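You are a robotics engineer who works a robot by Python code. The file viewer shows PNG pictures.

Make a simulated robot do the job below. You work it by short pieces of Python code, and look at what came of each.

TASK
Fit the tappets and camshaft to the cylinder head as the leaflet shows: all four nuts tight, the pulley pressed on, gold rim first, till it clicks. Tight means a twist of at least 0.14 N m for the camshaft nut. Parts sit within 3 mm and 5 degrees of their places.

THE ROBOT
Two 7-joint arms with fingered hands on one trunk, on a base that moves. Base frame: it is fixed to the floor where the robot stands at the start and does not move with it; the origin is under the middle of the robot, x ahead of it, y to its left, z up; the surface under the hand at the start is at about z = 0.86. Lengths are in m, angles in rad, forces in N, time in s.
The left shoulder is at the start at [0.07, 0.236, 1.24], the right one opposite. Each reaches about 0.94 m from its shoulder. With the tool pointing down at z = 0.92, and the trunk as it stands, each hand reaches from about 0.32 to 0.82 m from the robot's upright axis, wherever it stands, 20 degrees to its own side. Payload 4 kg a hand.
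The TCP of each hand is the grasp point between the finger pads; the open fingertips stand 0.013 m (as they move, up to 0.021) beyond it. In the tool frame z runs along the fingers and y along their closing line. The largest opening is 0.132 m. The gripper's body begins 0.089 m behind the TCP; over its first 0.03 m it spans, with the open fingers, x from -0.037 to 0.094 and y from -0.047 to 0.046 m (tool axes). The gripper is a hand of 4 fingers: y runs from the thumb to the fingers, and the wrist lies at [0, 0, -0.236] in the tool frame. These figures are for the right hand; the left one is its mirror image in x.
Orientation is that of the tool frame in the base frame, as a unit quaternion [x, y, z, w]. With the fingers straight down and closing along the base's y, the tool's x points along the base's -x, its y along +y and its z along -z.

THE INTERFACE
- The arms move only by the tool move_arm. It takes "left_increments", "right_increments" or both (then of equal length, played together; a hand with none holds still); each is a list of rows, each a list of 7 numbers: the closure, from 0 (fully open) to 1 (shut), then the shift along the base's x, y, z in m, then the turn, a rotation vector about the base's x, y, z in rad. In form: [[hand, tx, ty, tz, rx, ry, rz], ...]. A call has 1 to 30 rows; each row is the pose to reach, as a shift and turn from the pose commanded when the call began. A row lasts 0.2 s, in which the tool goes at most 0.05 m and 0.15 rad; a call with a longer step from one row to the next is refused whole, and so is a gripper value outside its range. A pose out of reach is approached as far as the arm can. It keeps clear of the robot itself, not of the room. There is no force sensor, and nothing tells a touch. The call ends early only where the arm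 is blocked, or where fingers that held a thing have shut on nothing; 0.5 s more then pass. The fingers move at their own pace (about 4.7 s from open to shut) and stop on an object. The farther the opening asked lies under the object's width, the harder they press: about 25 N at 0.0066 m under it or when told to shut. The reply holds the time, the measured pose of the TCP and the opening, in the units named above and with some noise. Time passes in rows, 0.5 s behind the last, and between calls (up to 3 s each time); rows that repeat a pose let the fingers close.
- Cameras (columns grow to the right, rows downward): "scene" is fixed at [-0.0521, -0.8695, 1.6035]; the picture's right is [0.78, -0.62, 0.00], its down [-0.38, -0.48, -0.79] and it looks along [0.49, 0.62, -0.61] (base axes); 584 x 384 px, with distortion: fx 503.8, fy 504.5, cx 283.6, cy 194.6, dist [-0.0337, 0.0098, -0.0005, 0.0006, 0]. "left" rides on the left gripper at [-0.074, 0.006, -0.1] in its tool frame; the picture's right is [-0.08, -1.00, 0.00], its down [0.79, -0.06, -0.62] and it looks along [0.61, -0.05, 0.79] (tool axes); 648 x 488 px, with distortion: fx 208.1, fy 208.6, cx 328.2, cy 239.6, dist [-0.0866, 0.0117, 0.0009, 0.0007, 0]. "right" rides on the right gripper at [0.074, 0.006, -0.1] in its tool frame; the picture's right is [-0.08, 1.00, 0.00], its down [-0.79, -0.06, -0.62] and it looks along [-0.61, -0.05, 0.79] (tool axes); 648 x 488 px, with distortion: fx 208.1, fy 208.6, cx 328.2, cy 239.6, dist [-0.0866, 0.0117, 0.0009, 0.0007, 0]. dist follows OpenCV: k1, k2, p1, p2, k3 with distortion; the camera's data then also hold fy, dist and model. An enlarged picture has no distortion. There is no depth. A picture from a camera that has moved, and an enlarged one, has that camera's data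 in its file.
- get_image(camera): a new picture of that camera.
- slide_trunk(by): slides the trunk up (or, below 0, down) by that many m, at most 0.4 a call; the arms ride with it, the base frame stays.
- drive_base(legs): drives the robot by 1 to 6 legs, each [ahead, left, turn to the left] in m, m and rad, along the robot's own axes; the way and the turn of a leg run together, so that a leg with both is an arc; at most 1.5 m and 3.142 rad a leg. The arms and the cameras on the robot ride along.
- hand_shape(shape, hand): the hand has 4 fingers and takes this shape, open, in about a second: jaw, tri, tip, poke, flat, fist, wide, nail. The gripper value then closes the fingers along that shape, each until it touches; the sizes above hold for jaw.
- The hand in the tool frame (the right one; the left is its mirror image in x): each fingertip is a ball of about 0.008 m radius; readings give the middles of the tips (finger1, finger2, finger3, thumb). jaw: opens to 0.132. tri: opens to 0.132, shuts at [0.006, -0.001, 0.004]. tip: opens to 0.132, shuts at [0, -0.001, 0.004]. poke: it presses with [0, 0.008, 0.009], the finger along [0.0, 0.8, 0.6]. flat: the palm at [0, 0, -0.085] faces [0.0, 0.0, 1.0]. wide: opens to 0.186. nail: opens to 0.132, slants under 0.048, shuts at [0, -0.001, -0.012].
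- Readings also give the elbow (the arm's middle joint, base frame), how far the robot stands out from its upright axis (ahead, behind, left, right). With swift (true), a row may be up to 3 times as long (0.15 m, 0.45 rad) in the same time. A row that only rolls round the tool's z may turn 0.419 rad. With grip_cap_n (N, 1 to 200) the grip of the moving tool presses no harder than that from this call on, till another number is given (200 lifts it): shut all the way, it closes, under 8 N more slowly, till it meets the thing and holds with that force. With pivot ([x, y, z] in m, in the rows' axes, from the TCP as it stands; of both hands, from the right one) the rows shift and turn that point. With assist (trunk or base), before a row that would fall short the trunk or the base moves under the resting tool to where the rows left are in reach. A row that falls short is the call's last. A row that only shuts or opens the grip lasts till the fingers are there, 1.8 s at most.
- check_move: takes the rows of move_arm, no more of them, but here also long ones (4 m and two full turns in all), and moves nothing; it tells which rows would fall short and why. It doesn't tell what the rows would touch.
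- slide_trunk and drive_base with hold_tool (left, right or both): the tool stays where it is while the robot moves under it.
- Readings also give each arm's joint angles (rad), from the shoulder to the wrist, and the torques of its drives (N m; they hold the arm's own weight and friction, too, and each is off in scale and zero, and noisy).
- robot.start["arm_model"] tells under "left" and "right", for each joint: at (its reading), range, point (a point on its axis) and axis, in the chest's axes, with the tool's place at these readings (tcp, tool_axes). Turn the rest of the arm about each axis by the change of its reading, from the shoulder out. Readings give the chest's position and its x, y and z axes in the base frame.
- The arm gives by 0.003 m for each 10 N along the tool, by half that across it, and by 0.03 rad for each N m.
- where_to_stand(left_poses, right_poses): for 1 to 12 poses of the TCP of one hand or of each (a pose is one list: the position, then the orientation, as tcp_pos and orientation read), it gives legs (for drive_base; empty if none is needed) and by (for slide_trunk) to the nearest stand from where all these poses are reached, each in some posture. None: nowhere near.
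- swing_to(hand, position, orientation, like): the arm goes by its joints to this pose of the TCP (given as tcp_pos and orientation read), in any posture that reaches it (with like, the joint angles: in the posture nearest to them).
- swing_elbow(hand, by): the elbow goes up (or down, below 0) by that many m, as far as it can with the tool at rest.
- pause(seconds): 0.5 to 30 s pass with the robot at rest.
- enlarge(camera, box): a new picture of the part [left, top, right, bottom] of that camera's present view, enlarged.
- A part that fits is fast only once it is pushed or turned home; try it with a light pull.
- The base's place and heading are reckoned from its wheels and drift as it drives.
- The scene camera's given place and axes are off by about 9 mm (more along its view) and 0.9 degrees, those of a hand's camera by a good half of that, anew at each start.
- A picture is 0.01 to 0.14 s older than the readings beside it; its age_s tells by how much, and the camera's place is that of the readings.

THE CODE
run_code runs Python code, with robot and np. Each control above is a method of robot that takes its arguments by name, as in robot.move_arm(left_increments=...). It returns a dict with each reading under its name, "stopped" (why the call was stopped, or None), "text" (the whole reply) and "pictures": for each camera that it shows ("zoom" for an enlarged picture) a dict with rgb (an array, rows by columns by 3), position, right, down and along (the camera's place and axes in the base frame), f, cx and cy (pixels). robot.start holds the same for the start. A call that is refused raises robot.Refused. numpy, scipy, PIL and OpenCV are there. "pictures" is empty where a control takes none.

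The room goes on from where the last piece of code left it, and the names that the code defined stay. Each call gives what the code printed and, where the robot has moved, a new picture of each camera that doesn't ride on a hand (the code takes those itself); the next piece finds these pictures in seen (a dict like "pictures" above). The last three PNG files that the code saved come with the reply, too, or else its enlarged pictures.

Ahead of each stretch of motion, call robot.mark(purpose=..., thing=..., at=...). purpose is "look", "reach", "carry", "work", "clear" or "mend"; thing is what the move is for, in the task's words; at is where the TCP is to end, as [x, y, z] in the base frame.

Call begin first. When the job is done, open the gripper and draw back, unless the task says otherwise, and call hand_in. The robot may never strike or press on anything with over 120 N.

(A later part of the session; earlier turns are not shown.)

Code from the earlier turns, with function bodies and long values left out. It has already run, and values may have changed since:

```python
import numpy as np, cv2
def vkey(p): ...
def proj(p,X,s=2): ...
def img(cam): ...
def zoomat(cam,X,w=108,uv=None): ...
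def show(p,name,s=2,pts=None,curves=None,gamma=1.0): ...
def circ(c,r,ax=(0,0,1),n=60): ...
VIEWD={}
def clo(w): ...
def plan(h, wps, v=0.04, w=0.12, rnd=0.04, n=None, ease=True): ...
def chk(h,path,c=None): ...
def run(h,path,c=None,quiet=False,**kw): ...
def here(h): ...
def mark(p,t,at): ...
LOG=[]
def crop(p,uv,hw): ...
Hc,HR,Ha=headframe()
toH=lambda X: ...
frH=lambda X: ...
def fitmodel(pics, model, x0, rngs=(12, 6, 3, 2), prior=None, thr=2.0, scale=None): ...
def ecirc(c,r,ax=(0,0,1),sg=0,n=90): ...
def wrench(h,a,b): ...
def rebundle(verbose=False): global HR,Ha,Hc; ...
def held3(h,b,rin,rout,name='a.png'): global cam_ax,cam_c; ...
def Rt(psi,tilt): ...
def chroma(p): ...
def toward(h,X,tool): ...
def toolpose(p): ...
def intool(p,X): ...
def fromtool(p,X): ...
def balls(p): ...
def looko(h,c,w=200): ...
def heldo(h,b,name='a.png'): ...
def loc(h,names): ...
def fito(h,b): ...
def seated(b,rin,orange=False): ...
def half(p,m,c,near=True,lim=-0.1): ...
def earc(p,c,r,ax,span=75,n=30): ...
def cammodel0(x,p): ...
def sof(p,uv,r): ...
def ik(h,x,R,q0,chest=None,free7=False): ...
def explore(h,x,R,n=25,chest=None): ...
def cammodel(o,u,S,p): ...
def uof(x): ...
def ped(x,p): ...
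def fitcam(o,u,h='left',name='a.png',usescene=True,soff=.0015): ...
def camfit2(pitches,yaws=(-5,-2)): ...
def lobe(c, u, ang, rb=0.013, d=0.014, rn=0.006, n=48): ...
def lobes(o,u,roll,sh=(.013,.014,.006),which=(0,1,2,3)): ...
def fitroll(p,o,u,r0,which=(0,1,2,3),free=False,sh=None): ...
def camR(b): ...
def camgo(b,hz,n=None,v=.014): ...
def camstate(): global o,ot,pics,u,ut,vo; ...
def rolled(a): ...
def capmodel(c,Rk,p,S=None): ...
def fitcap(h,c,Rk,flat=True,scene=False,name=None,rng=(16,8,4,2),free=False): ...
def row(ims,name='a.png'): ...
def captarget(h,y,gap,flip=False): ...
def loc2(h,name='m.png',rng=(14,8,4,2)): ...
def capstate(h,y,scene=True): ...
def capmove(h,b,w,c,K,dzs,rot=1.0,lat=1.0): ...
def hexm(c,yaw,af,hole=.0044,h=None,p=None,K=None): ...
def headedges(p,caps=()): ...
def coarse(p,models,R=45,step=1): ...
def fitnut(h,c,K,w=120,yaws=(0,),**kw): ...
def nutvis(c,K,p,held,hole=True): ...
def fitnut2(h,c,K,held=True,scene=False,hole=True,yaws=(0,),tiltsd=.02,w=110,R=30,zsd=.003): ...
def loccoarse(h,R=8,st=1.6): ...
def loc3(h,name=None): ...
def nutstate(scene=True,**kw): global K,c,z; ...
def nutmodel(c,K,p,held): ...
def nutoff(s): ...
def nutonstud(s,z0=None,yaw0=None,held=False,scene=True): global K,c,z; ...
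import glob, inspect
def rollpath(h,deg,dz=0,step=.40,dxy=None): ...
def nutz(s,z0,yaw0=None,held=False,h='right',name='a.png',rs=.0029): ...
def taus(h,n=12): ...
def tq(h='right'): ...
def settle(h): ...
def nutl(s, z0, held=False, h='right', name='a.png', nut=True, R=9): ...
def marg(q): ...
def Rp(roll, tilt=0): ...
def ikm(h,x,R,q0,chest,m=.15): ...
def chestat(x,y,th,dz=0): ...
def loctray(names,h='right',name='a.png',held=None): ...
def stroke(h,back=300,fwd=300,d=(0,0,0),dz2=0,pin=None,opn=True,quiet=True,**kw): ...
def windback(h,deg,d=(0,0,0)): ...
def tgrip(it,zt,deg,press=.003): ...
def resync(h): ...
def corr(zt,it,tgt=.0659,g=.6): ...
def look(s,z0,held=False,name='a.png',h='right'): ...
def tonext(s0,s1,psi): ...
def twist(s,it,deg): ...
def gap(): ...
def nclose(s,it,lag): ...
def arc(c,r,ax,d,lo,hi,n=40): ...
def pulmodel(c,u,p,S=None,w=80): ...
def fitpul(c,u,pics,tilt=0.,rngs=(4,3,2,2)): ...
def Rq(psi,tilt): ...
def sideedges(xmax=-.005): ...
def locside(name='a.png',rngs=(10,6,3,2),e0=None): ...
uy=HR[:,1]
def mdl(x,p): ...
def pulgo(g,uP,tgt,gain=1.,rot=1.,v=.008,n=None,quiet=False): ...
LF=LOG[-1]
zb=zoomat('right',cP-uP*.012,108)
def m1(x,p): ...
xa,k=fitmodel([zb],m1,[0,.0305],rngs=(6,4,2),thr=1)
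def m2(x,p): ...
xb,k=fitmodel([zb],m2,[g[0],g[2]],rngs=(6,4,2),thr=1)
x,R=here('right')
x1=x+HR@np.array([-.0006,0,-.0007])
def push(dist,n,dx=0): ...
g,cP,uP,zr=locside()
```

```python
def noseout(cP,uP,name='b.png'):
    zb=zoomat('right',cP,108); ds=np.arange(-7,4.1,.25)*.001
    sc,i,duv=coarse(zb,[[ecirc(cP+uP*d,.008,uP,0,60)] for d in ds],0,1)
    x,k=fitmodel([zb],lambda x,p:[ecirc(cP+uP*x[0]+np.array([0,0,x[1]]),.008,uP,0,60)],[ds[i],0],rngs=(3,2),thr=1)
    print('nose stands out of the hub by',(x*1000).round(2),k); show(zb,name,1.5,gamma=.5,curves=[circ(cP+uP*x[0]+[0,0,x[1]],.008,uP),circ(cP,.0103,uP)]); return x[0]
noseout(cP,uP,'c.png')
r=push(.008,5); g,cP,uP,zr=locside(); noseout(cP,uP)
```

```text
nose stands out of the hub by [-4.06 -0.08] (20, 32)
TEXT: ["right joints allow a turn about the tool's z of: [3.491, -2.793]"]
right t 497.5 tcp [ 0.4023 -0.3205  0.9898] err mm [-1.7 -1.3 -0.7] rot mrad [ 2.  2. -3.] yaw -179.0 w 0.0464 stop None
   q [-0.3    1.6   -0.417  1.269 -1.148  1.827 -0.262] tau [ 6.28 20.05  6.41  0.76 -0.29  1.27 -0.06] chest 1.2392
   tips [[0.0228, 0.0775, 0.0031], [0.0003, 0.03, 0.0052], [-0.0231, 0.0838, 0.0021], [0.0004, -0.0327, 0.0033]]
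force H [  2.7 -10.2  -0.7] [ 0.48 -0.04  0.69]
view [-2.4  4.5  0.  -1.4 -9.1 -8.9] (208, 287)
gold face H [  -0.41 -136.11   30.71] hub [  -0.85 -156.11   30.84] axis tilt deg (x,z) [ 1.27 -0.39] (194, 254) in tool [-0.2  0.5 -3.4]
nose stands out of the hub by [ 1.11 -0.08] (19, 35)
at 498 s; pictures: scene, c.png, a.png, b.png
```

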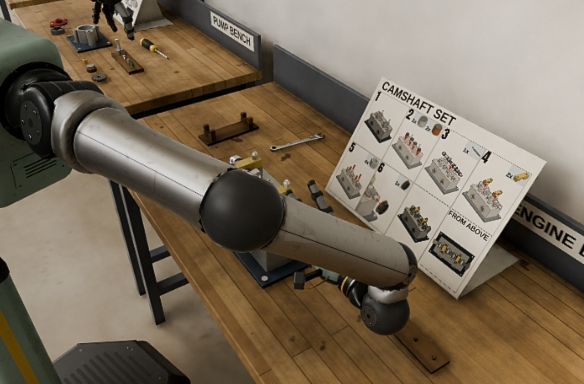

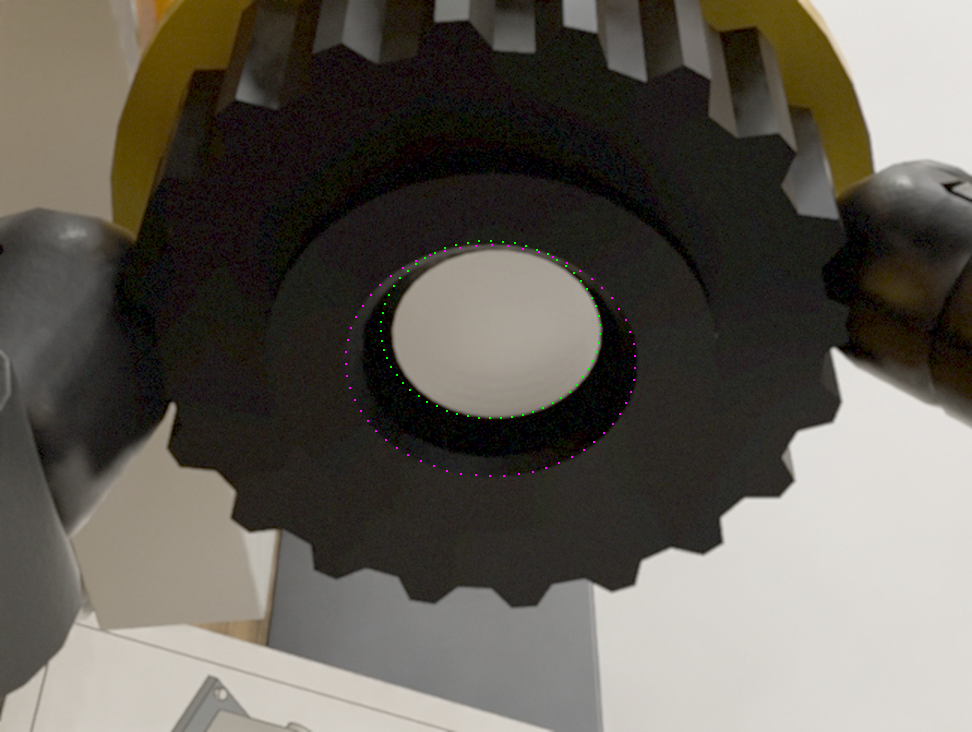

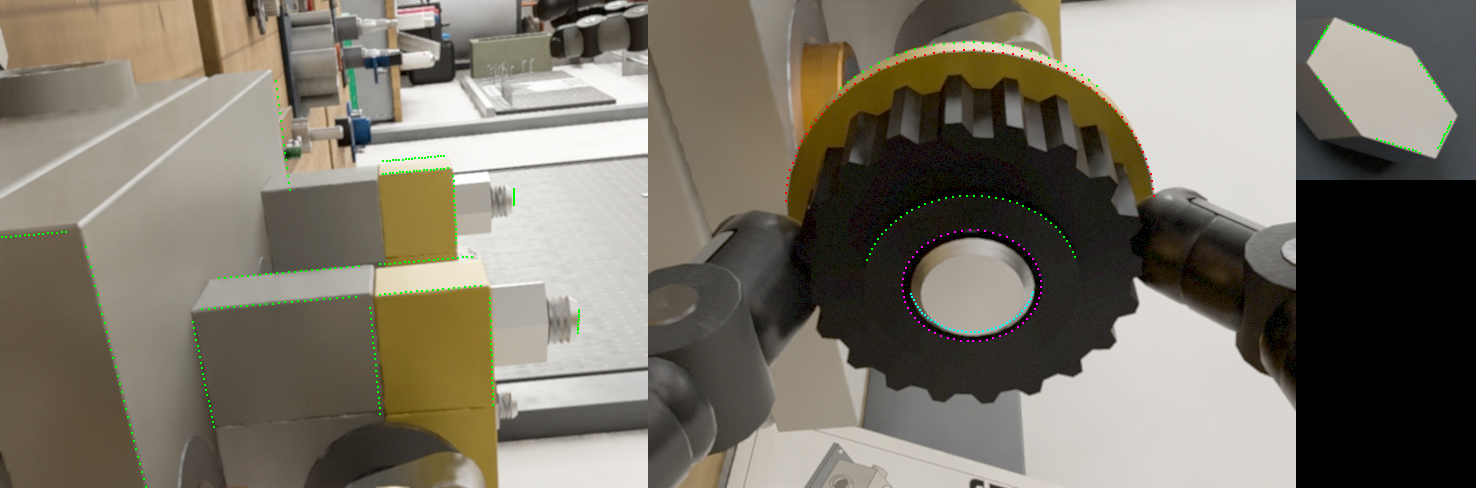

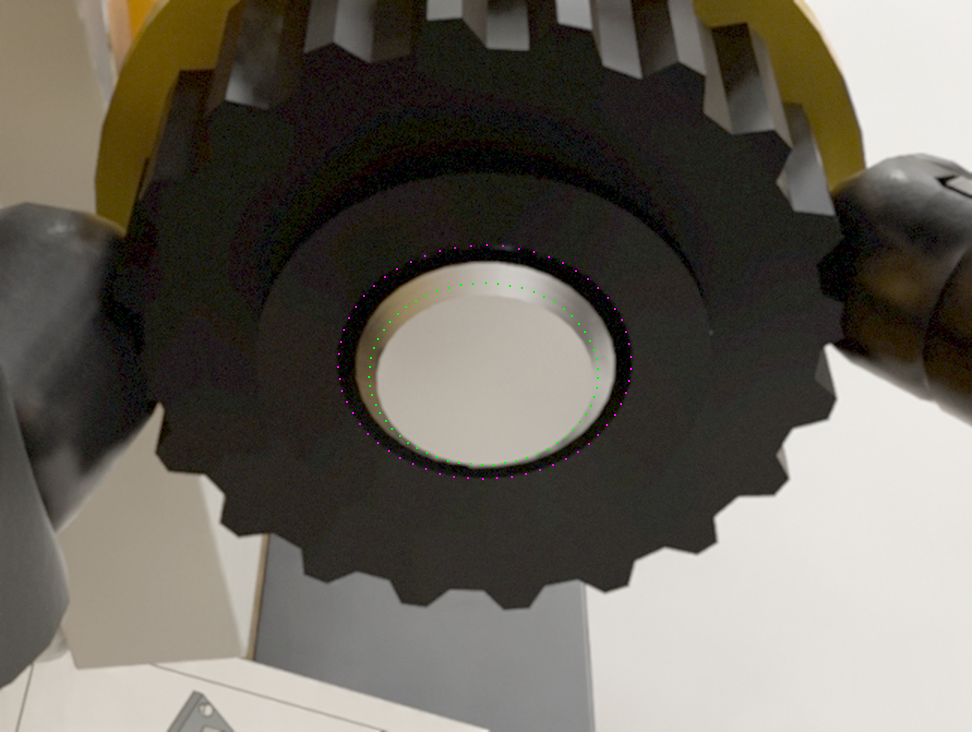

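```python
src=inspect.getsource(noseout).replace('.008,','.0075,'); open('lib9.py','w').write(src); exec(compile(src,'lib9.py','exec'),globals())
noseout(cP,uP,'c.png')
r=push(.006,4); g,cP,uP,zr=locside(); noseout(cP,uP)
```

```text
nose stands out of the hub by [ 1.74 -0.02] (57, 58)
TEXT: ["right joints allow a turn about the tool's z of: [3.142, -2.618]"]
right t 498.6 tcp [ 0.4018 -0.3185  0.9904] err mm [-2.7 -5.2 -0.1] rot mrad [ 2.  2. -3.] yaw -179.0 w 0.047 stop None
   q [-0.291  1.595 -0.412  1.274 -1.185  1.813 -0.284] tau [ 7.02 17.37  7.63  4.66 -0.33  1.13 -0.09] chest 1.239
   tips [[0.0228, 0.0775, 0.0031], [-0.0005, 0.0306, 0.004], [-0.0231, 0.0838, 0.0021], [-0.0004, -0.0311, 0.0033]]
force H [  1.1 -25.7   1.1] [ 0.38 -0.01  1.16]
view [-1.3  2.7 -0.1 -0.8 -1.1 -0. ] (224, 338)
gold face H [   1.02 -133.44   30.24] hub [   1.47 -153.44   30.22] axis tilt deg (x,z) [-1.29  0.05] (187, 227) in tool [-1.2  0.7 -2. ]
nose stands out of the hub by [2.99 0.02] (28, 33)
at 499 s; pictures: scene, c.png, a.png, b.png
```

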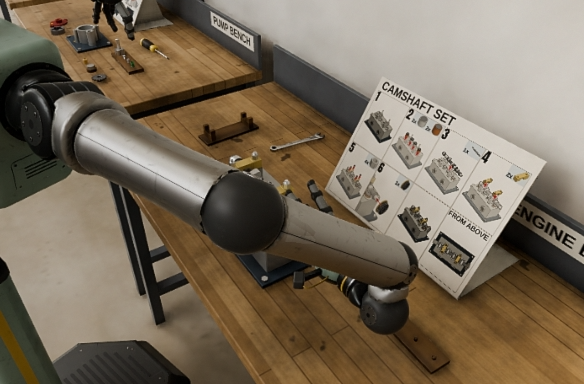

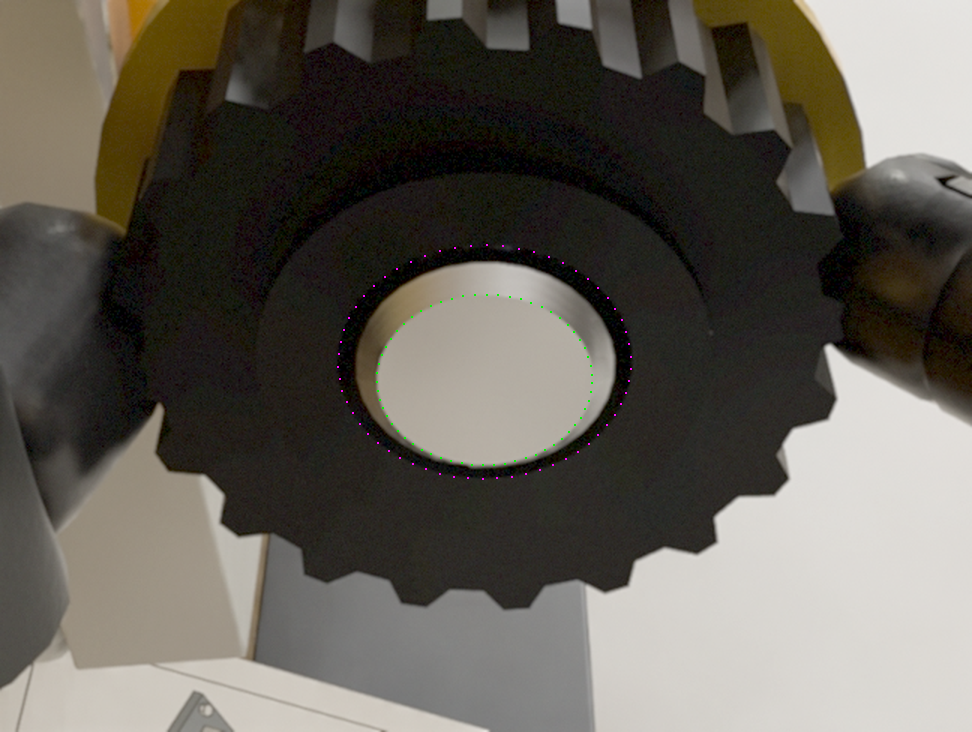

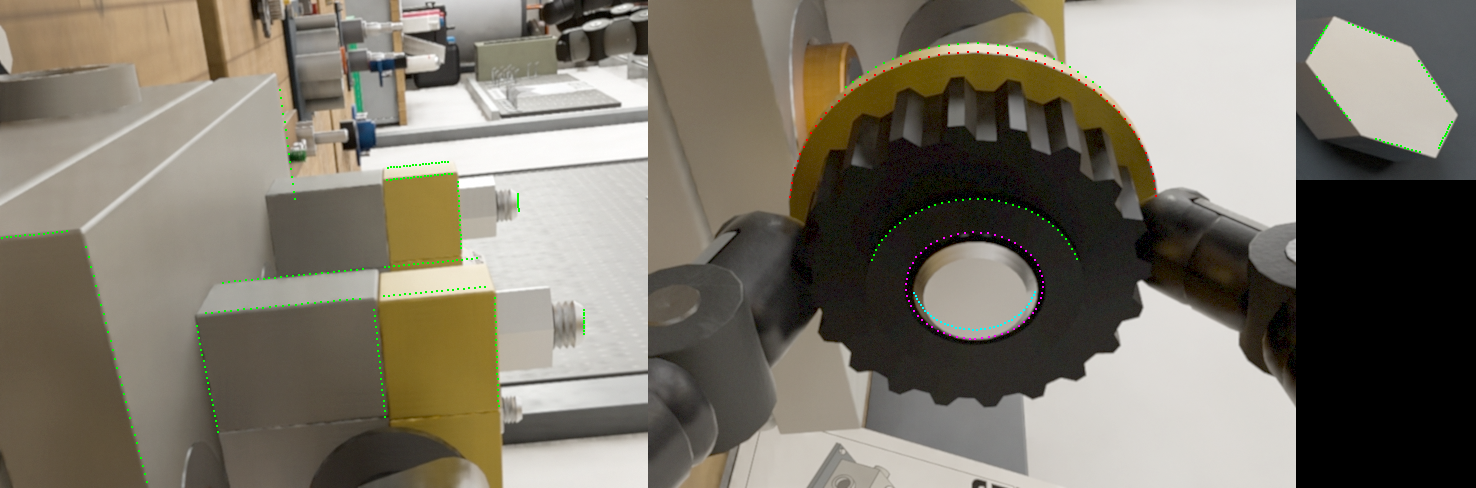

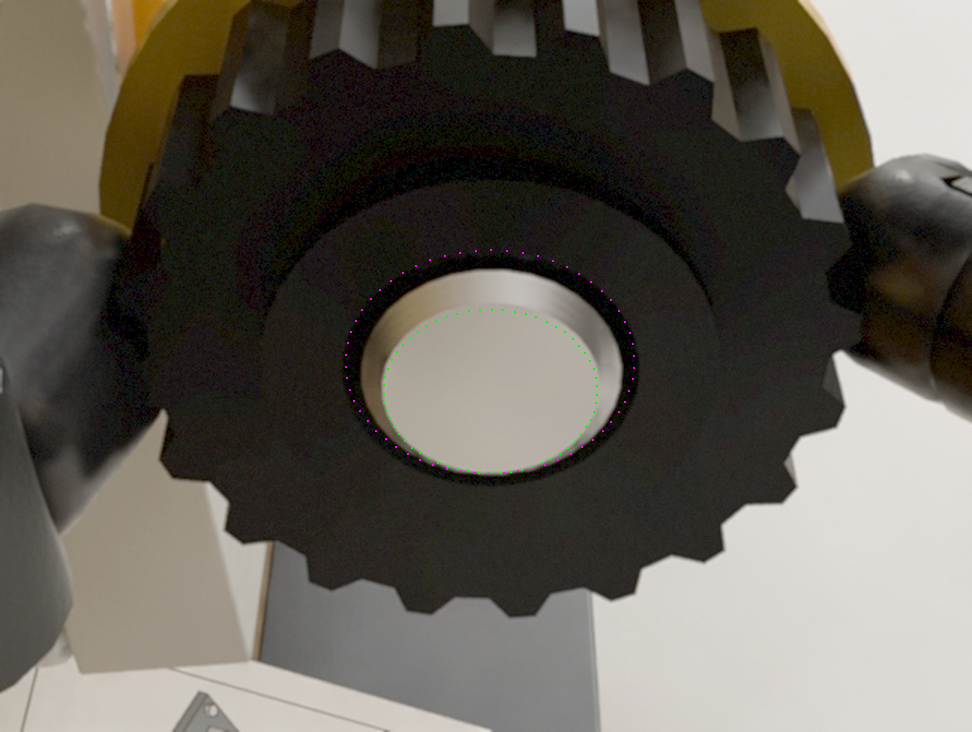

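```python
r=push(-.0098,4); g,cP,uP,zr=locside(); noseout(cP,uP)
```

```text
TEXT: ["right joints allow a turn about the tool's z of: [3.491, -2.793]"]
right t 499.8 tcp [ 0.4025 -0.3217  0.9909] err mm [-1.2  1.3  0.4] rot mrad [ 1.  1. -2.] yaw 177.6 w 0.047 stop None
   q [-0.302  1.602 -0.422  1.265 -1.129  1.833 -0.246] tau [ 5.82 20.39  6.52 -1.52 -0.25  1.82 -0.07] chest 1.2377
   tips [[0.0228, 0.0775, 0.0031], [0.0009, 0.0298, 0.0046], [-0.0231, 0.0838, 0.0021], [0.0002, -0.0331, 0.0034]]
force H [ 0.2 -3.6 -0. ] [-0.01  0.01  0.88]
view [ 0.6  6.2  0.2  2.  -9.  -2.5] (193, 293)
gold face H [   0.87 -133.03   29.78] hub [   0.55 -153.03   29.86] axis tilt deg (x,z) [ 0.92 -0.22] (205, 262) in tool [ 0.   0.4 -3.2]
nose stands out of the hub by [ 1.74 -0.03] (56, 58)
at 500 s; pictures: scene, a.png, b.png
```

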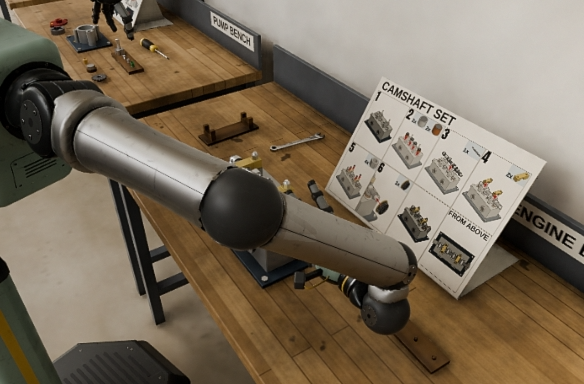

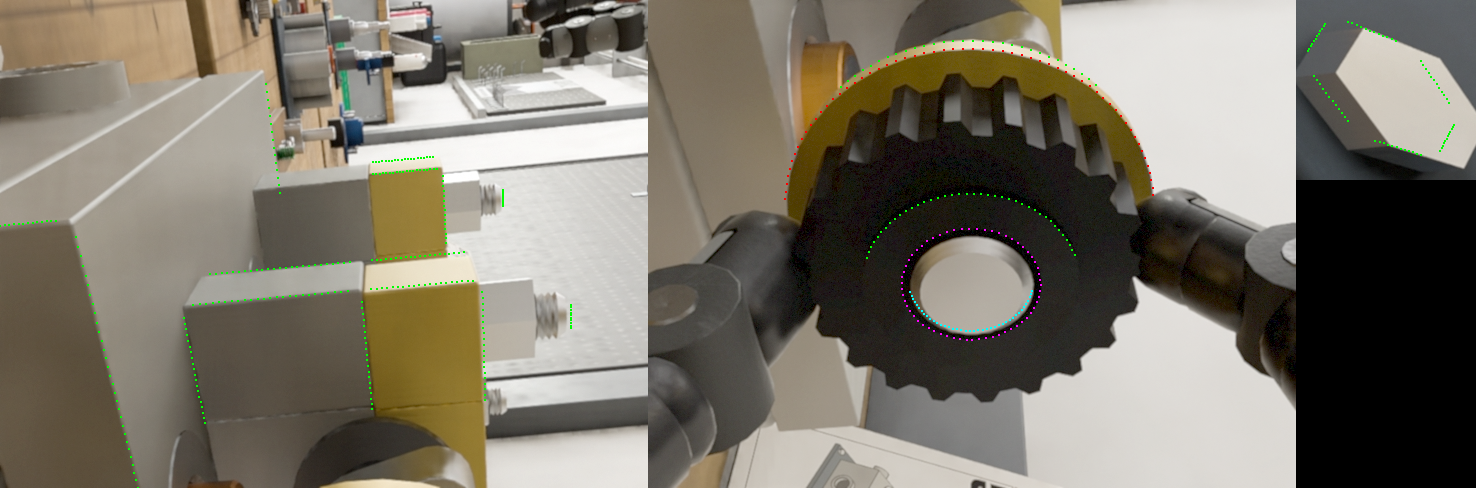

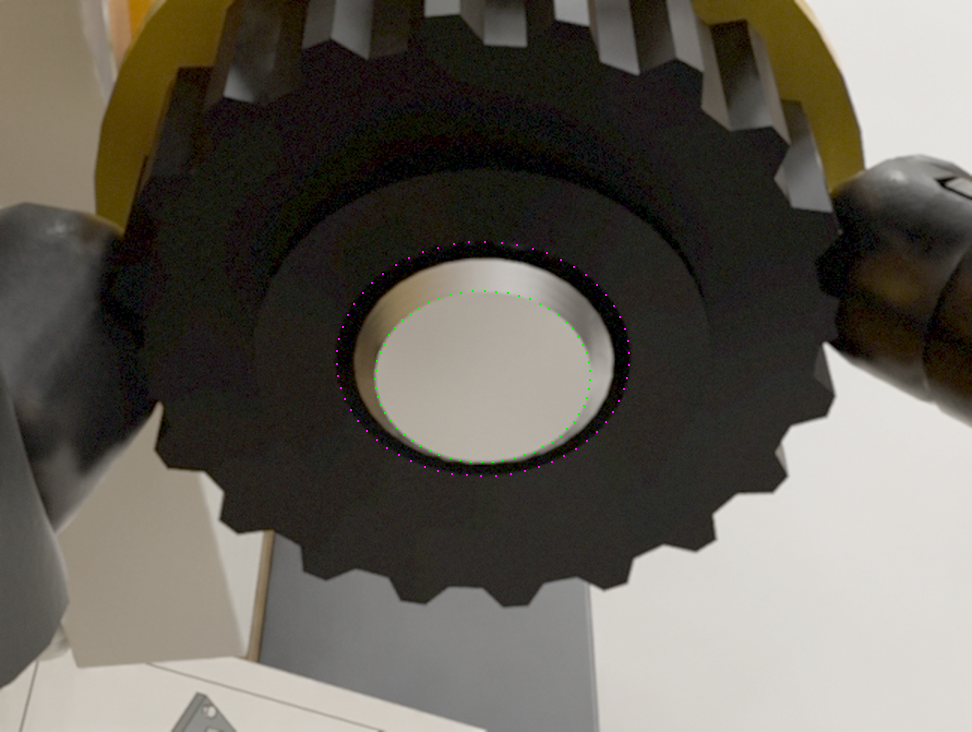

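```python
LZ=LOG[-1]; r=push(-.003,2); print((wrench('right',LZ,LOG[-1])[:3]@HR).round(1))
g,cP,uP,zr=locside(e0=np.array([-.0005,.003,.0005,0,0,0]),rngs=(16,10,6,3,2)); noseout(cP,uP)
```

```text
TEXT: ["right joints allow a turn about the tool's z of: [3.491, -2.793]"]
right t 500.6 tcp [ 0.4026 -0.3224  0.9922] err mm [-0.8  3.6  1.7] rot mrad [ 1.  1. -2.] yaw 177.6 w 0.0465 stop None
   q [-0.304  1.604 -0.426  1.262 -1.114  1.838 -0.237] tau [ 4.44 21.29  4.88 -2.8  -0.32  1.3  -0.06] chest 1.2384
   tips [[0.0228, 0.0775, 0.0031], [0.0009, 0.0298, 0.0046], [-0.0231, 0.0838, 0.0021], [0.0002, -0.0331, 0.0034]]
force H [ 4.6  3.  -0.4] [ 0.35 -0.02  0.73]
[ 4.5  6.5 -0.4]
view [0.9 1.5 0.1 0.  4.1 2.5] (227, 335)
gold face H [   0.91 -136.23   30.14] hub [   0.71 -156.23   30.28] axis tilt deg (x,z) [ 0.59 -0.42] (193, 253) in tool [ 0.1  0.1 -2.5]
nose stands out of the hub by [ 1.81 -0.  ] (57, 59)
at 501 s; pictures: scene, a.png, b.png
```

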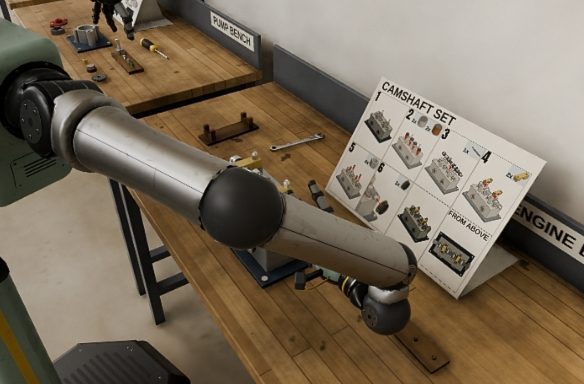

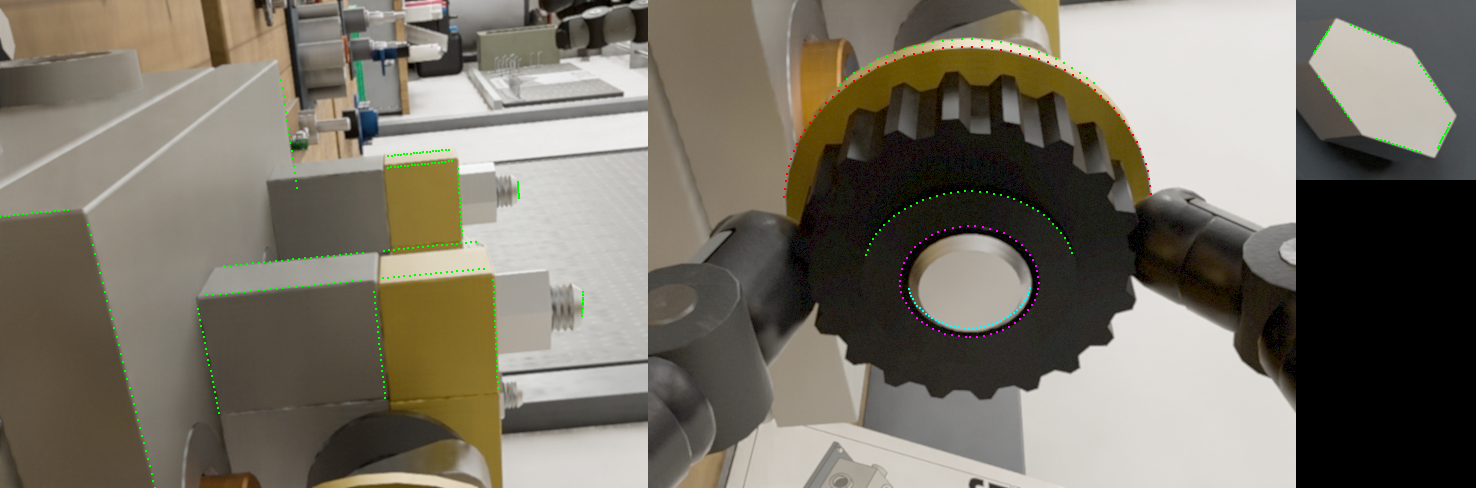

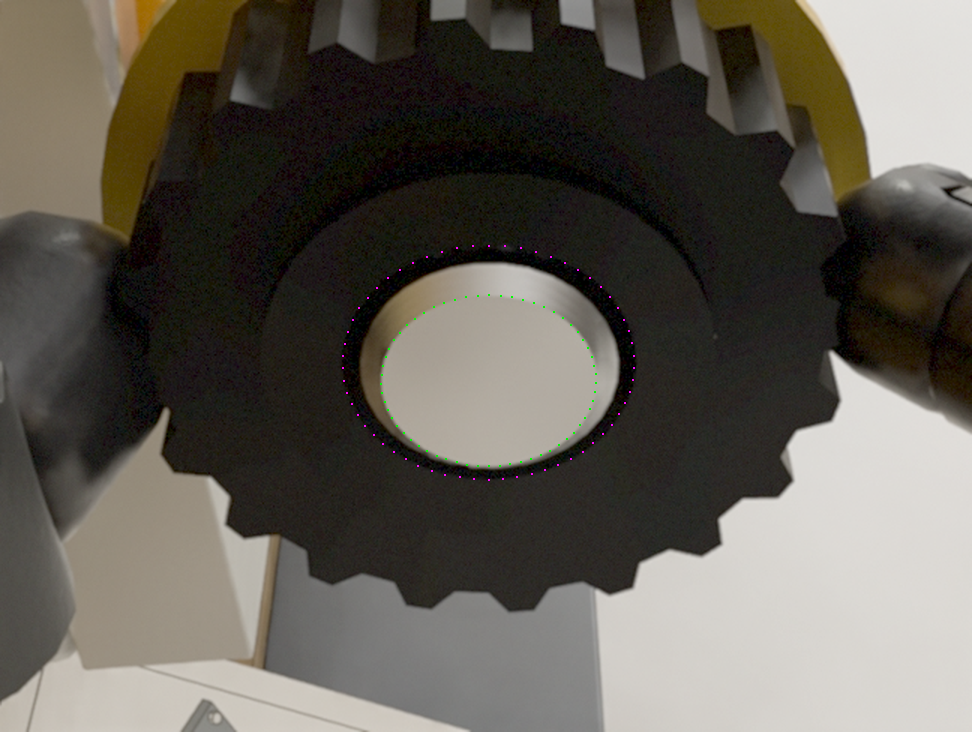

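```python
x,R=here('right'); print(x,R)
print(Rq(30,65)); print(Rp(-90))
from scipy.spatial.transform import Rotation as Rot
print(np.degrees(Rot.from_matrix(Rq(30,65)@R.T).as_rotvec()))
print(toH(x))
wps=[(x-uy*.045,R),(np.array([0.41,-0.40,1.06]),Rq(30,65)),(np.array([0.38,-0.47,1.17]),Rq(30,50))]
path=plan('right',wps,v=.025,rnd=.02); print(len(path)); chk('right',path)
print(LOG[-1]['text'] if 'text' in LOG[-1] else LOG[-1])
p=img('scene'); show(p,'s.png',2)
```

```text
[ 0.4034 -0.326   0.9905] [[-0.9968 -0.0019  0.0804]
 [ 0.0804 -0.0226  0.9965]
 [-0.      0.9997  0.0226]]
[[-0.8383 -0.5399  0.0762]
 [-0.1715  0.3937  0.9031]
 [-0.5176  0.744  -0.4226]]
[[-0.9965  0.      0.0841]
 [ 0.0841 -0.      0.9965]
 [ 0.      1.      0.    ]]
[-28.2174 -32.1593   7.0111]
[ 0.0014 -0.1599  0.0286]
15
clock: 500.6
left_tcp_pos: [0.4316, 0.5121, 1.1211]
left_orientation: [-0.059, 0.996, 0.003, 0.07]
left_grip_width: 0.0714
left_shape: tip
left_fingertips: [[-0.0231, 0.0998, -0.0101], [-0.0001, 0.0441, 0.0049], [0.0225, 0.1026, -0.0119], [-0.0009, -0.0451, 0.0041]]
left_joint angles: [2.489, 0.824, -2.276, 1.81, -1.354, 0.471, -2.372]
left_joint torques: [15.65, -7.37, 7.99, -4.31, 0.09, -0.16, -0.07]
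left_elbow: [0.1117, 0.5987, 1.4299]
right_tcp_pos: [0.4026, -0.3224, 0.9922]
right_orientation: [0.029, 0.698, 0.715, 0.029]
right_grip_width: 0.0465
right_shape: tip
right_fingertips: [[0.0228, 0.0775, 0.0031], [0.0009, 0.0298, 0.0046], [-0.0231, 0.0838, 0.0021], [0.0002, -0.0331, 0.0034]]
right_joint angles: [-0.304, 1.604, -0.426, 1.262, -1.114, 1.838, -0.237]
right_joint torques: [4.44, 21.29, 4.88, -2.8, -0.32, 1.3, -0.06]
right_elbow: [0.188, -0.4632, 1.2284]
right joints allow a turn about the tool's z of: [3.491, -2.793]
trunk travel left (down, up): [-0.719, 0.221]
robot x, y, heading: [-0.0276, 0.0916, 0.208]
stands out: [0.621, 0.288, 0.558, 0.766]
chest position: [-0.0248, 0.0876, 1.2384]
chest axes: [[0.9787, 0.2053, -0.003], [-0.2053, 0.9787, 0.0002], [0.003, 0.0004, 1.0]]
at 501 s; pictures: scene, s.png
```

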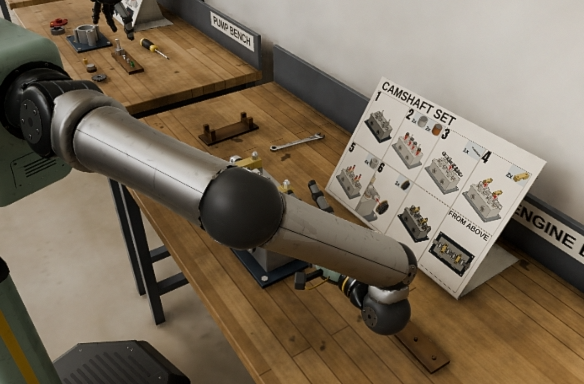

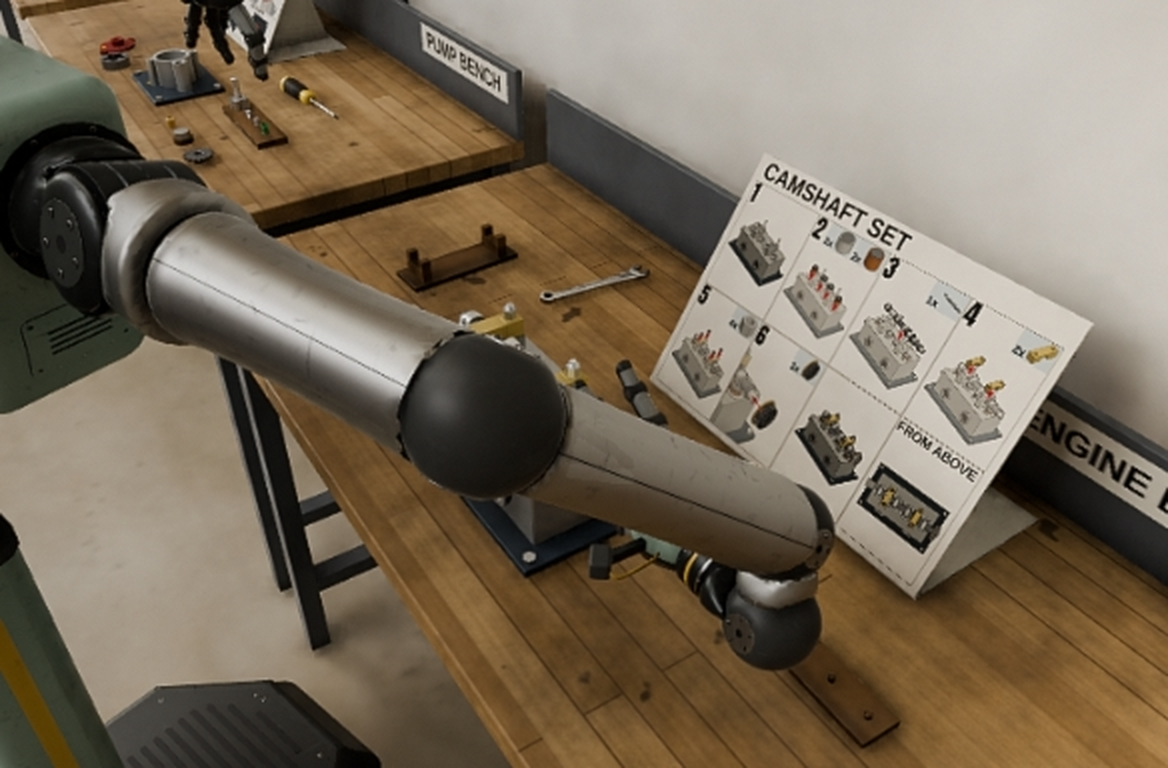

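```python
print(chk('right',path))
for end in ([0.36,-0.40,1.12],[0.40,-0.45,1.14]):
    wps=[(x-uy*.04,R),(np.array(end),Rq(30,55))]
    pa=plan('right',wps,v=.025,rnd=.015); print(len(pa), chk('right',pa))
    for q,_ in pa: print(toH(q))
```

```text
every row is in reach
11 every row is in reach
[ 0.0014 -0.1702  0.0286]
[ 0.0014 -0.1885  0.0288]
[-0.0016 -0.2027  0.0392]
[-0.0064 -0.2077  0.0558]
[-0.011  -0.2125  0.0721]
[-0.0157 -0.2172  0.0885]
[-0.0204 -0.2219  0.1049]
[-0.0251 -0.2266  0.1213]
[-0.0298 -0.2314  0.1376]
[-0.0335 -0.2351  0.1507]
[-0.0356 -0.2373  0.1581]
11 every row is in reach
[ 0.0014 -0.1703  0.0286]
[ 0.0014 -0.1888  0.0288]
[ 0.002  -0.2062  0.0399]
[ 0.0028 -0.2169  0.059 ]
[ 0.0037 -0.2276  0.078 ]
[ 0.0046 -0.2383  0.0971]
[ 0.0055 -0.249   0.1162]
[ 0.0064 -0.2597  0.1352]
[ 0.0073 -0.2704  0.1543]
[ 0.008  -0.2789  0.1695]
[ 0.0084 -0.2837  0.1781]
at 501 s; pictures: scene
```

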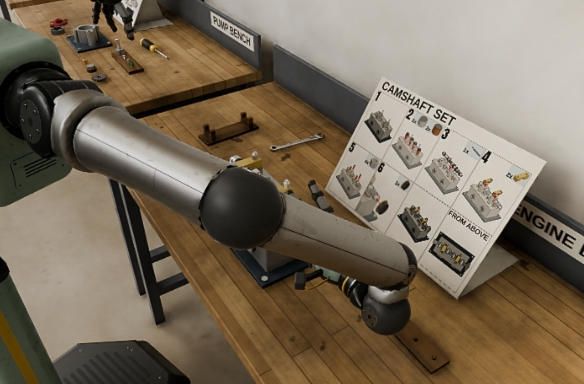

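```python
x,R=here('right')
mark('clear','pulley',[0.40,-0.45,1.14])
x1=x+uy*.003+np.array([0,0,.001])
r=run('right',[(x1,R),(x1,R)],clo(.078))
print(r['right_tcp_pos'],r['right_grip_width'],r['stopped'])
p=img('right'); show(p,'r.png',2)
```

```text
TEXT: ["right joints allow a turn about the tool's z of: [3.491, -2.793]"]
right t 501.5 tcp [ 0.402  -0.3219  0.9928] err mm [-1.7  1.1  1.3] rot mrad [ 4.  1. -2.] yaw 177.6 w 0.0522 stop None
   q [-0.302  1.604 -0.424  1.265 -1.126  1.836 -0.244] tau [ 4.98 19.83  5.61 -1.31 -0.18  1.16 -0.04] chest 1.2388
   tips [[0.0232, 0.0788, 0.0033], [0.0, 0.0331, 0.0048], [-0.0231, 0.0838, 0.0021], [0.0002, -0.0368, 0.0028]]
[0.402, -0.3219, 0.9928] 0.0522 None
at 502 s; pictures: scene, r.png
```

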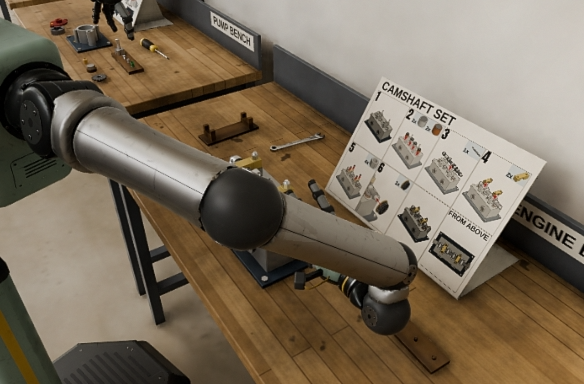

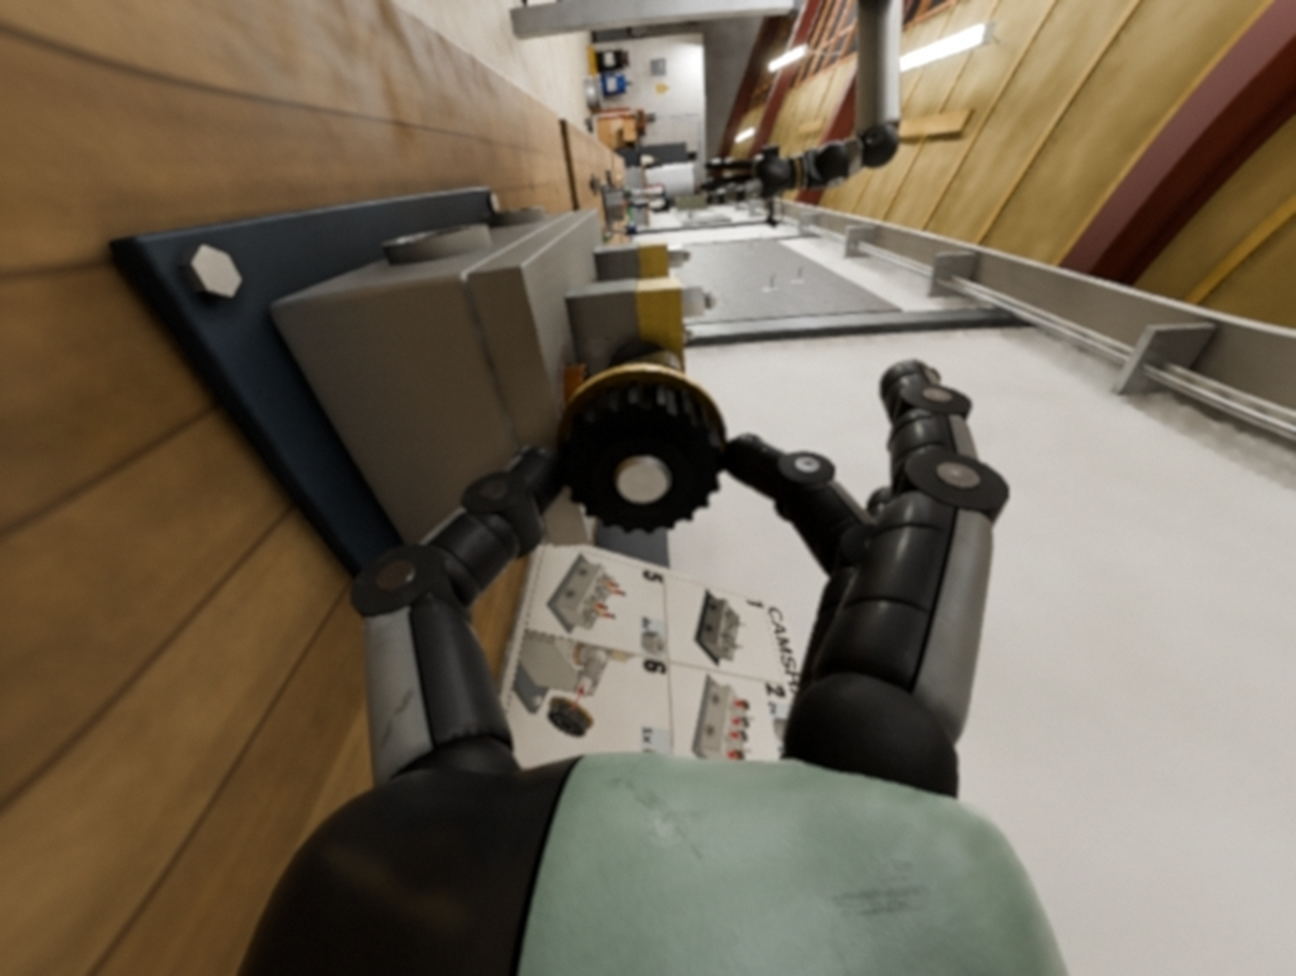

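```python
x,R=here('right')
wps=[(x-uy*.045,R),(np.array([0.40,-0.45,1.14]),Rq(30,55))]
pa=plan('right',wps,v=.022,rnd=.015); print(len(pa), chk('right',pa))
r=run('right',pa,clo(.09))
p=img('right'); show(p,'r.png',2)
```

```text
12 every row is in reach
TEXT: ["right joints allow a turn about the tool's z of: [4.014, -4.538]"]
right t 504.7 tcp [ 0.3976 -0.4491  1.1418] err mm [-2.4  0.9  1.8] rot mrad [-1. -1.  3.] yaw 45.9 w 0.0862 stop None
   q [ 0.003  2.183 -0.848  1.255 -0.853  1.787 -0.546] tau [ 3.95 21.61  3.99 -5.48 -0.05  0.87 -0.07] chest 1.2401
   tips [[0.023, 0.1022, -0.012], [0.0, 0.0532, 0.0049], [-0.0235, 0.1017, -0.0125], [0.0002, -0.0541, 0.0043]]
at 505 s; pictures: scene, r.png
```

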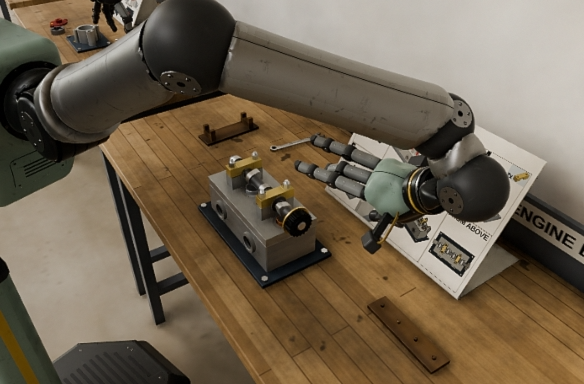

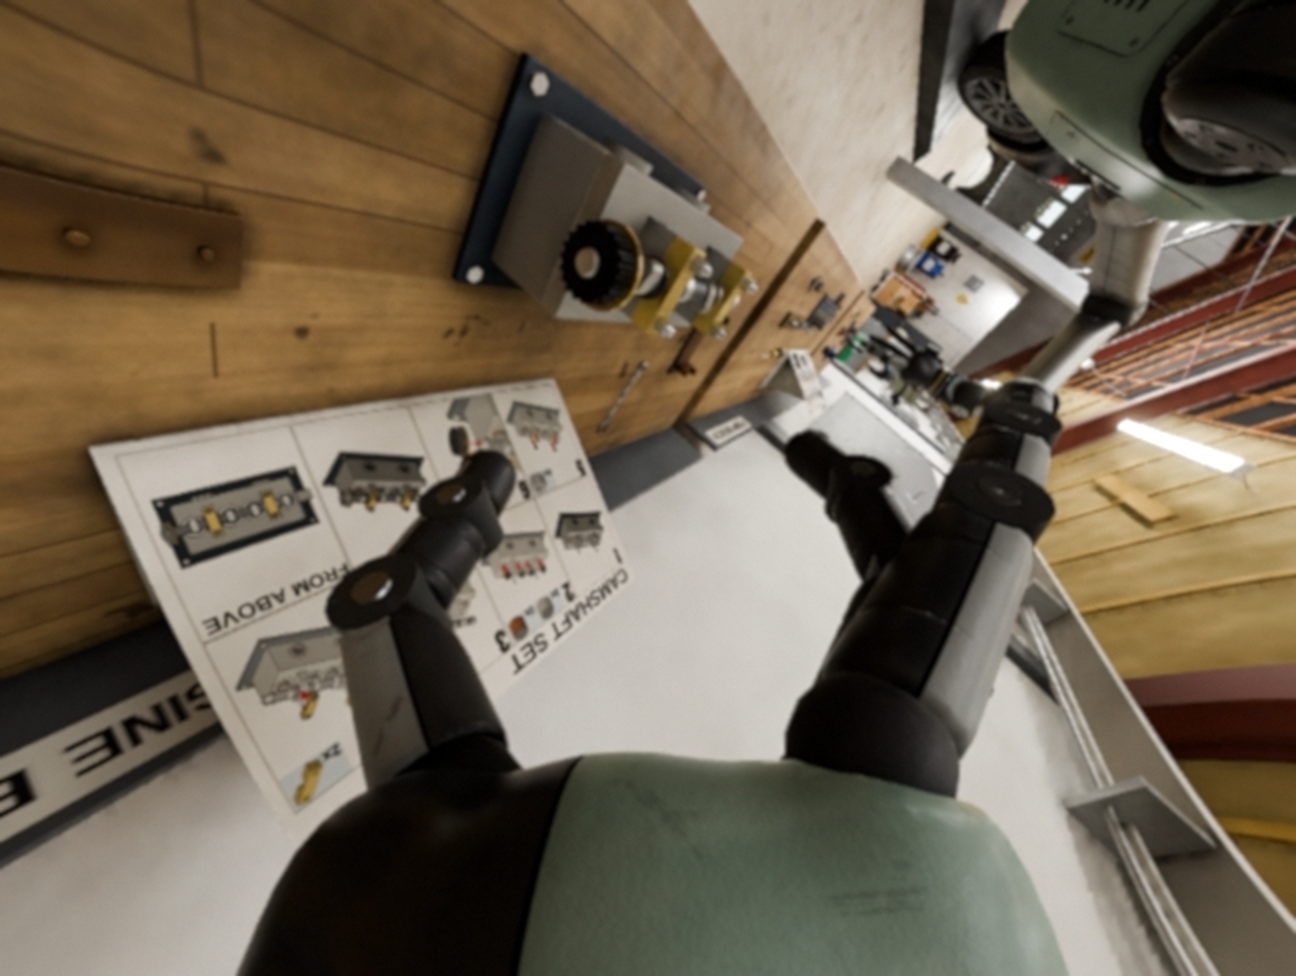

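```python
zs=zoomat('scene',frH([0,-.04,.03]),w=108); show(zs,'a.png',2,gamma=.7)
zr=zoomat('right',frH([0,-.11,.035]),w=130); show(zr,'b.png',2,gamma=.7)
xx,im=fitroll(zs,frH([0,0,.0303]),HR[:,1],48)
print(type(im))
try:
    from PIL import Image
    (im if hasattr(im,'save') else Image.fromarray(im)).save('c.png')
except Exception as e: print(e)
```

```text
roll 49.6 [0.0142 0.0118 0.0081] (102, 213)
<class 'PIL.Image.Image'>
at 505 s; pictures: a.png, b.png, c.png
```

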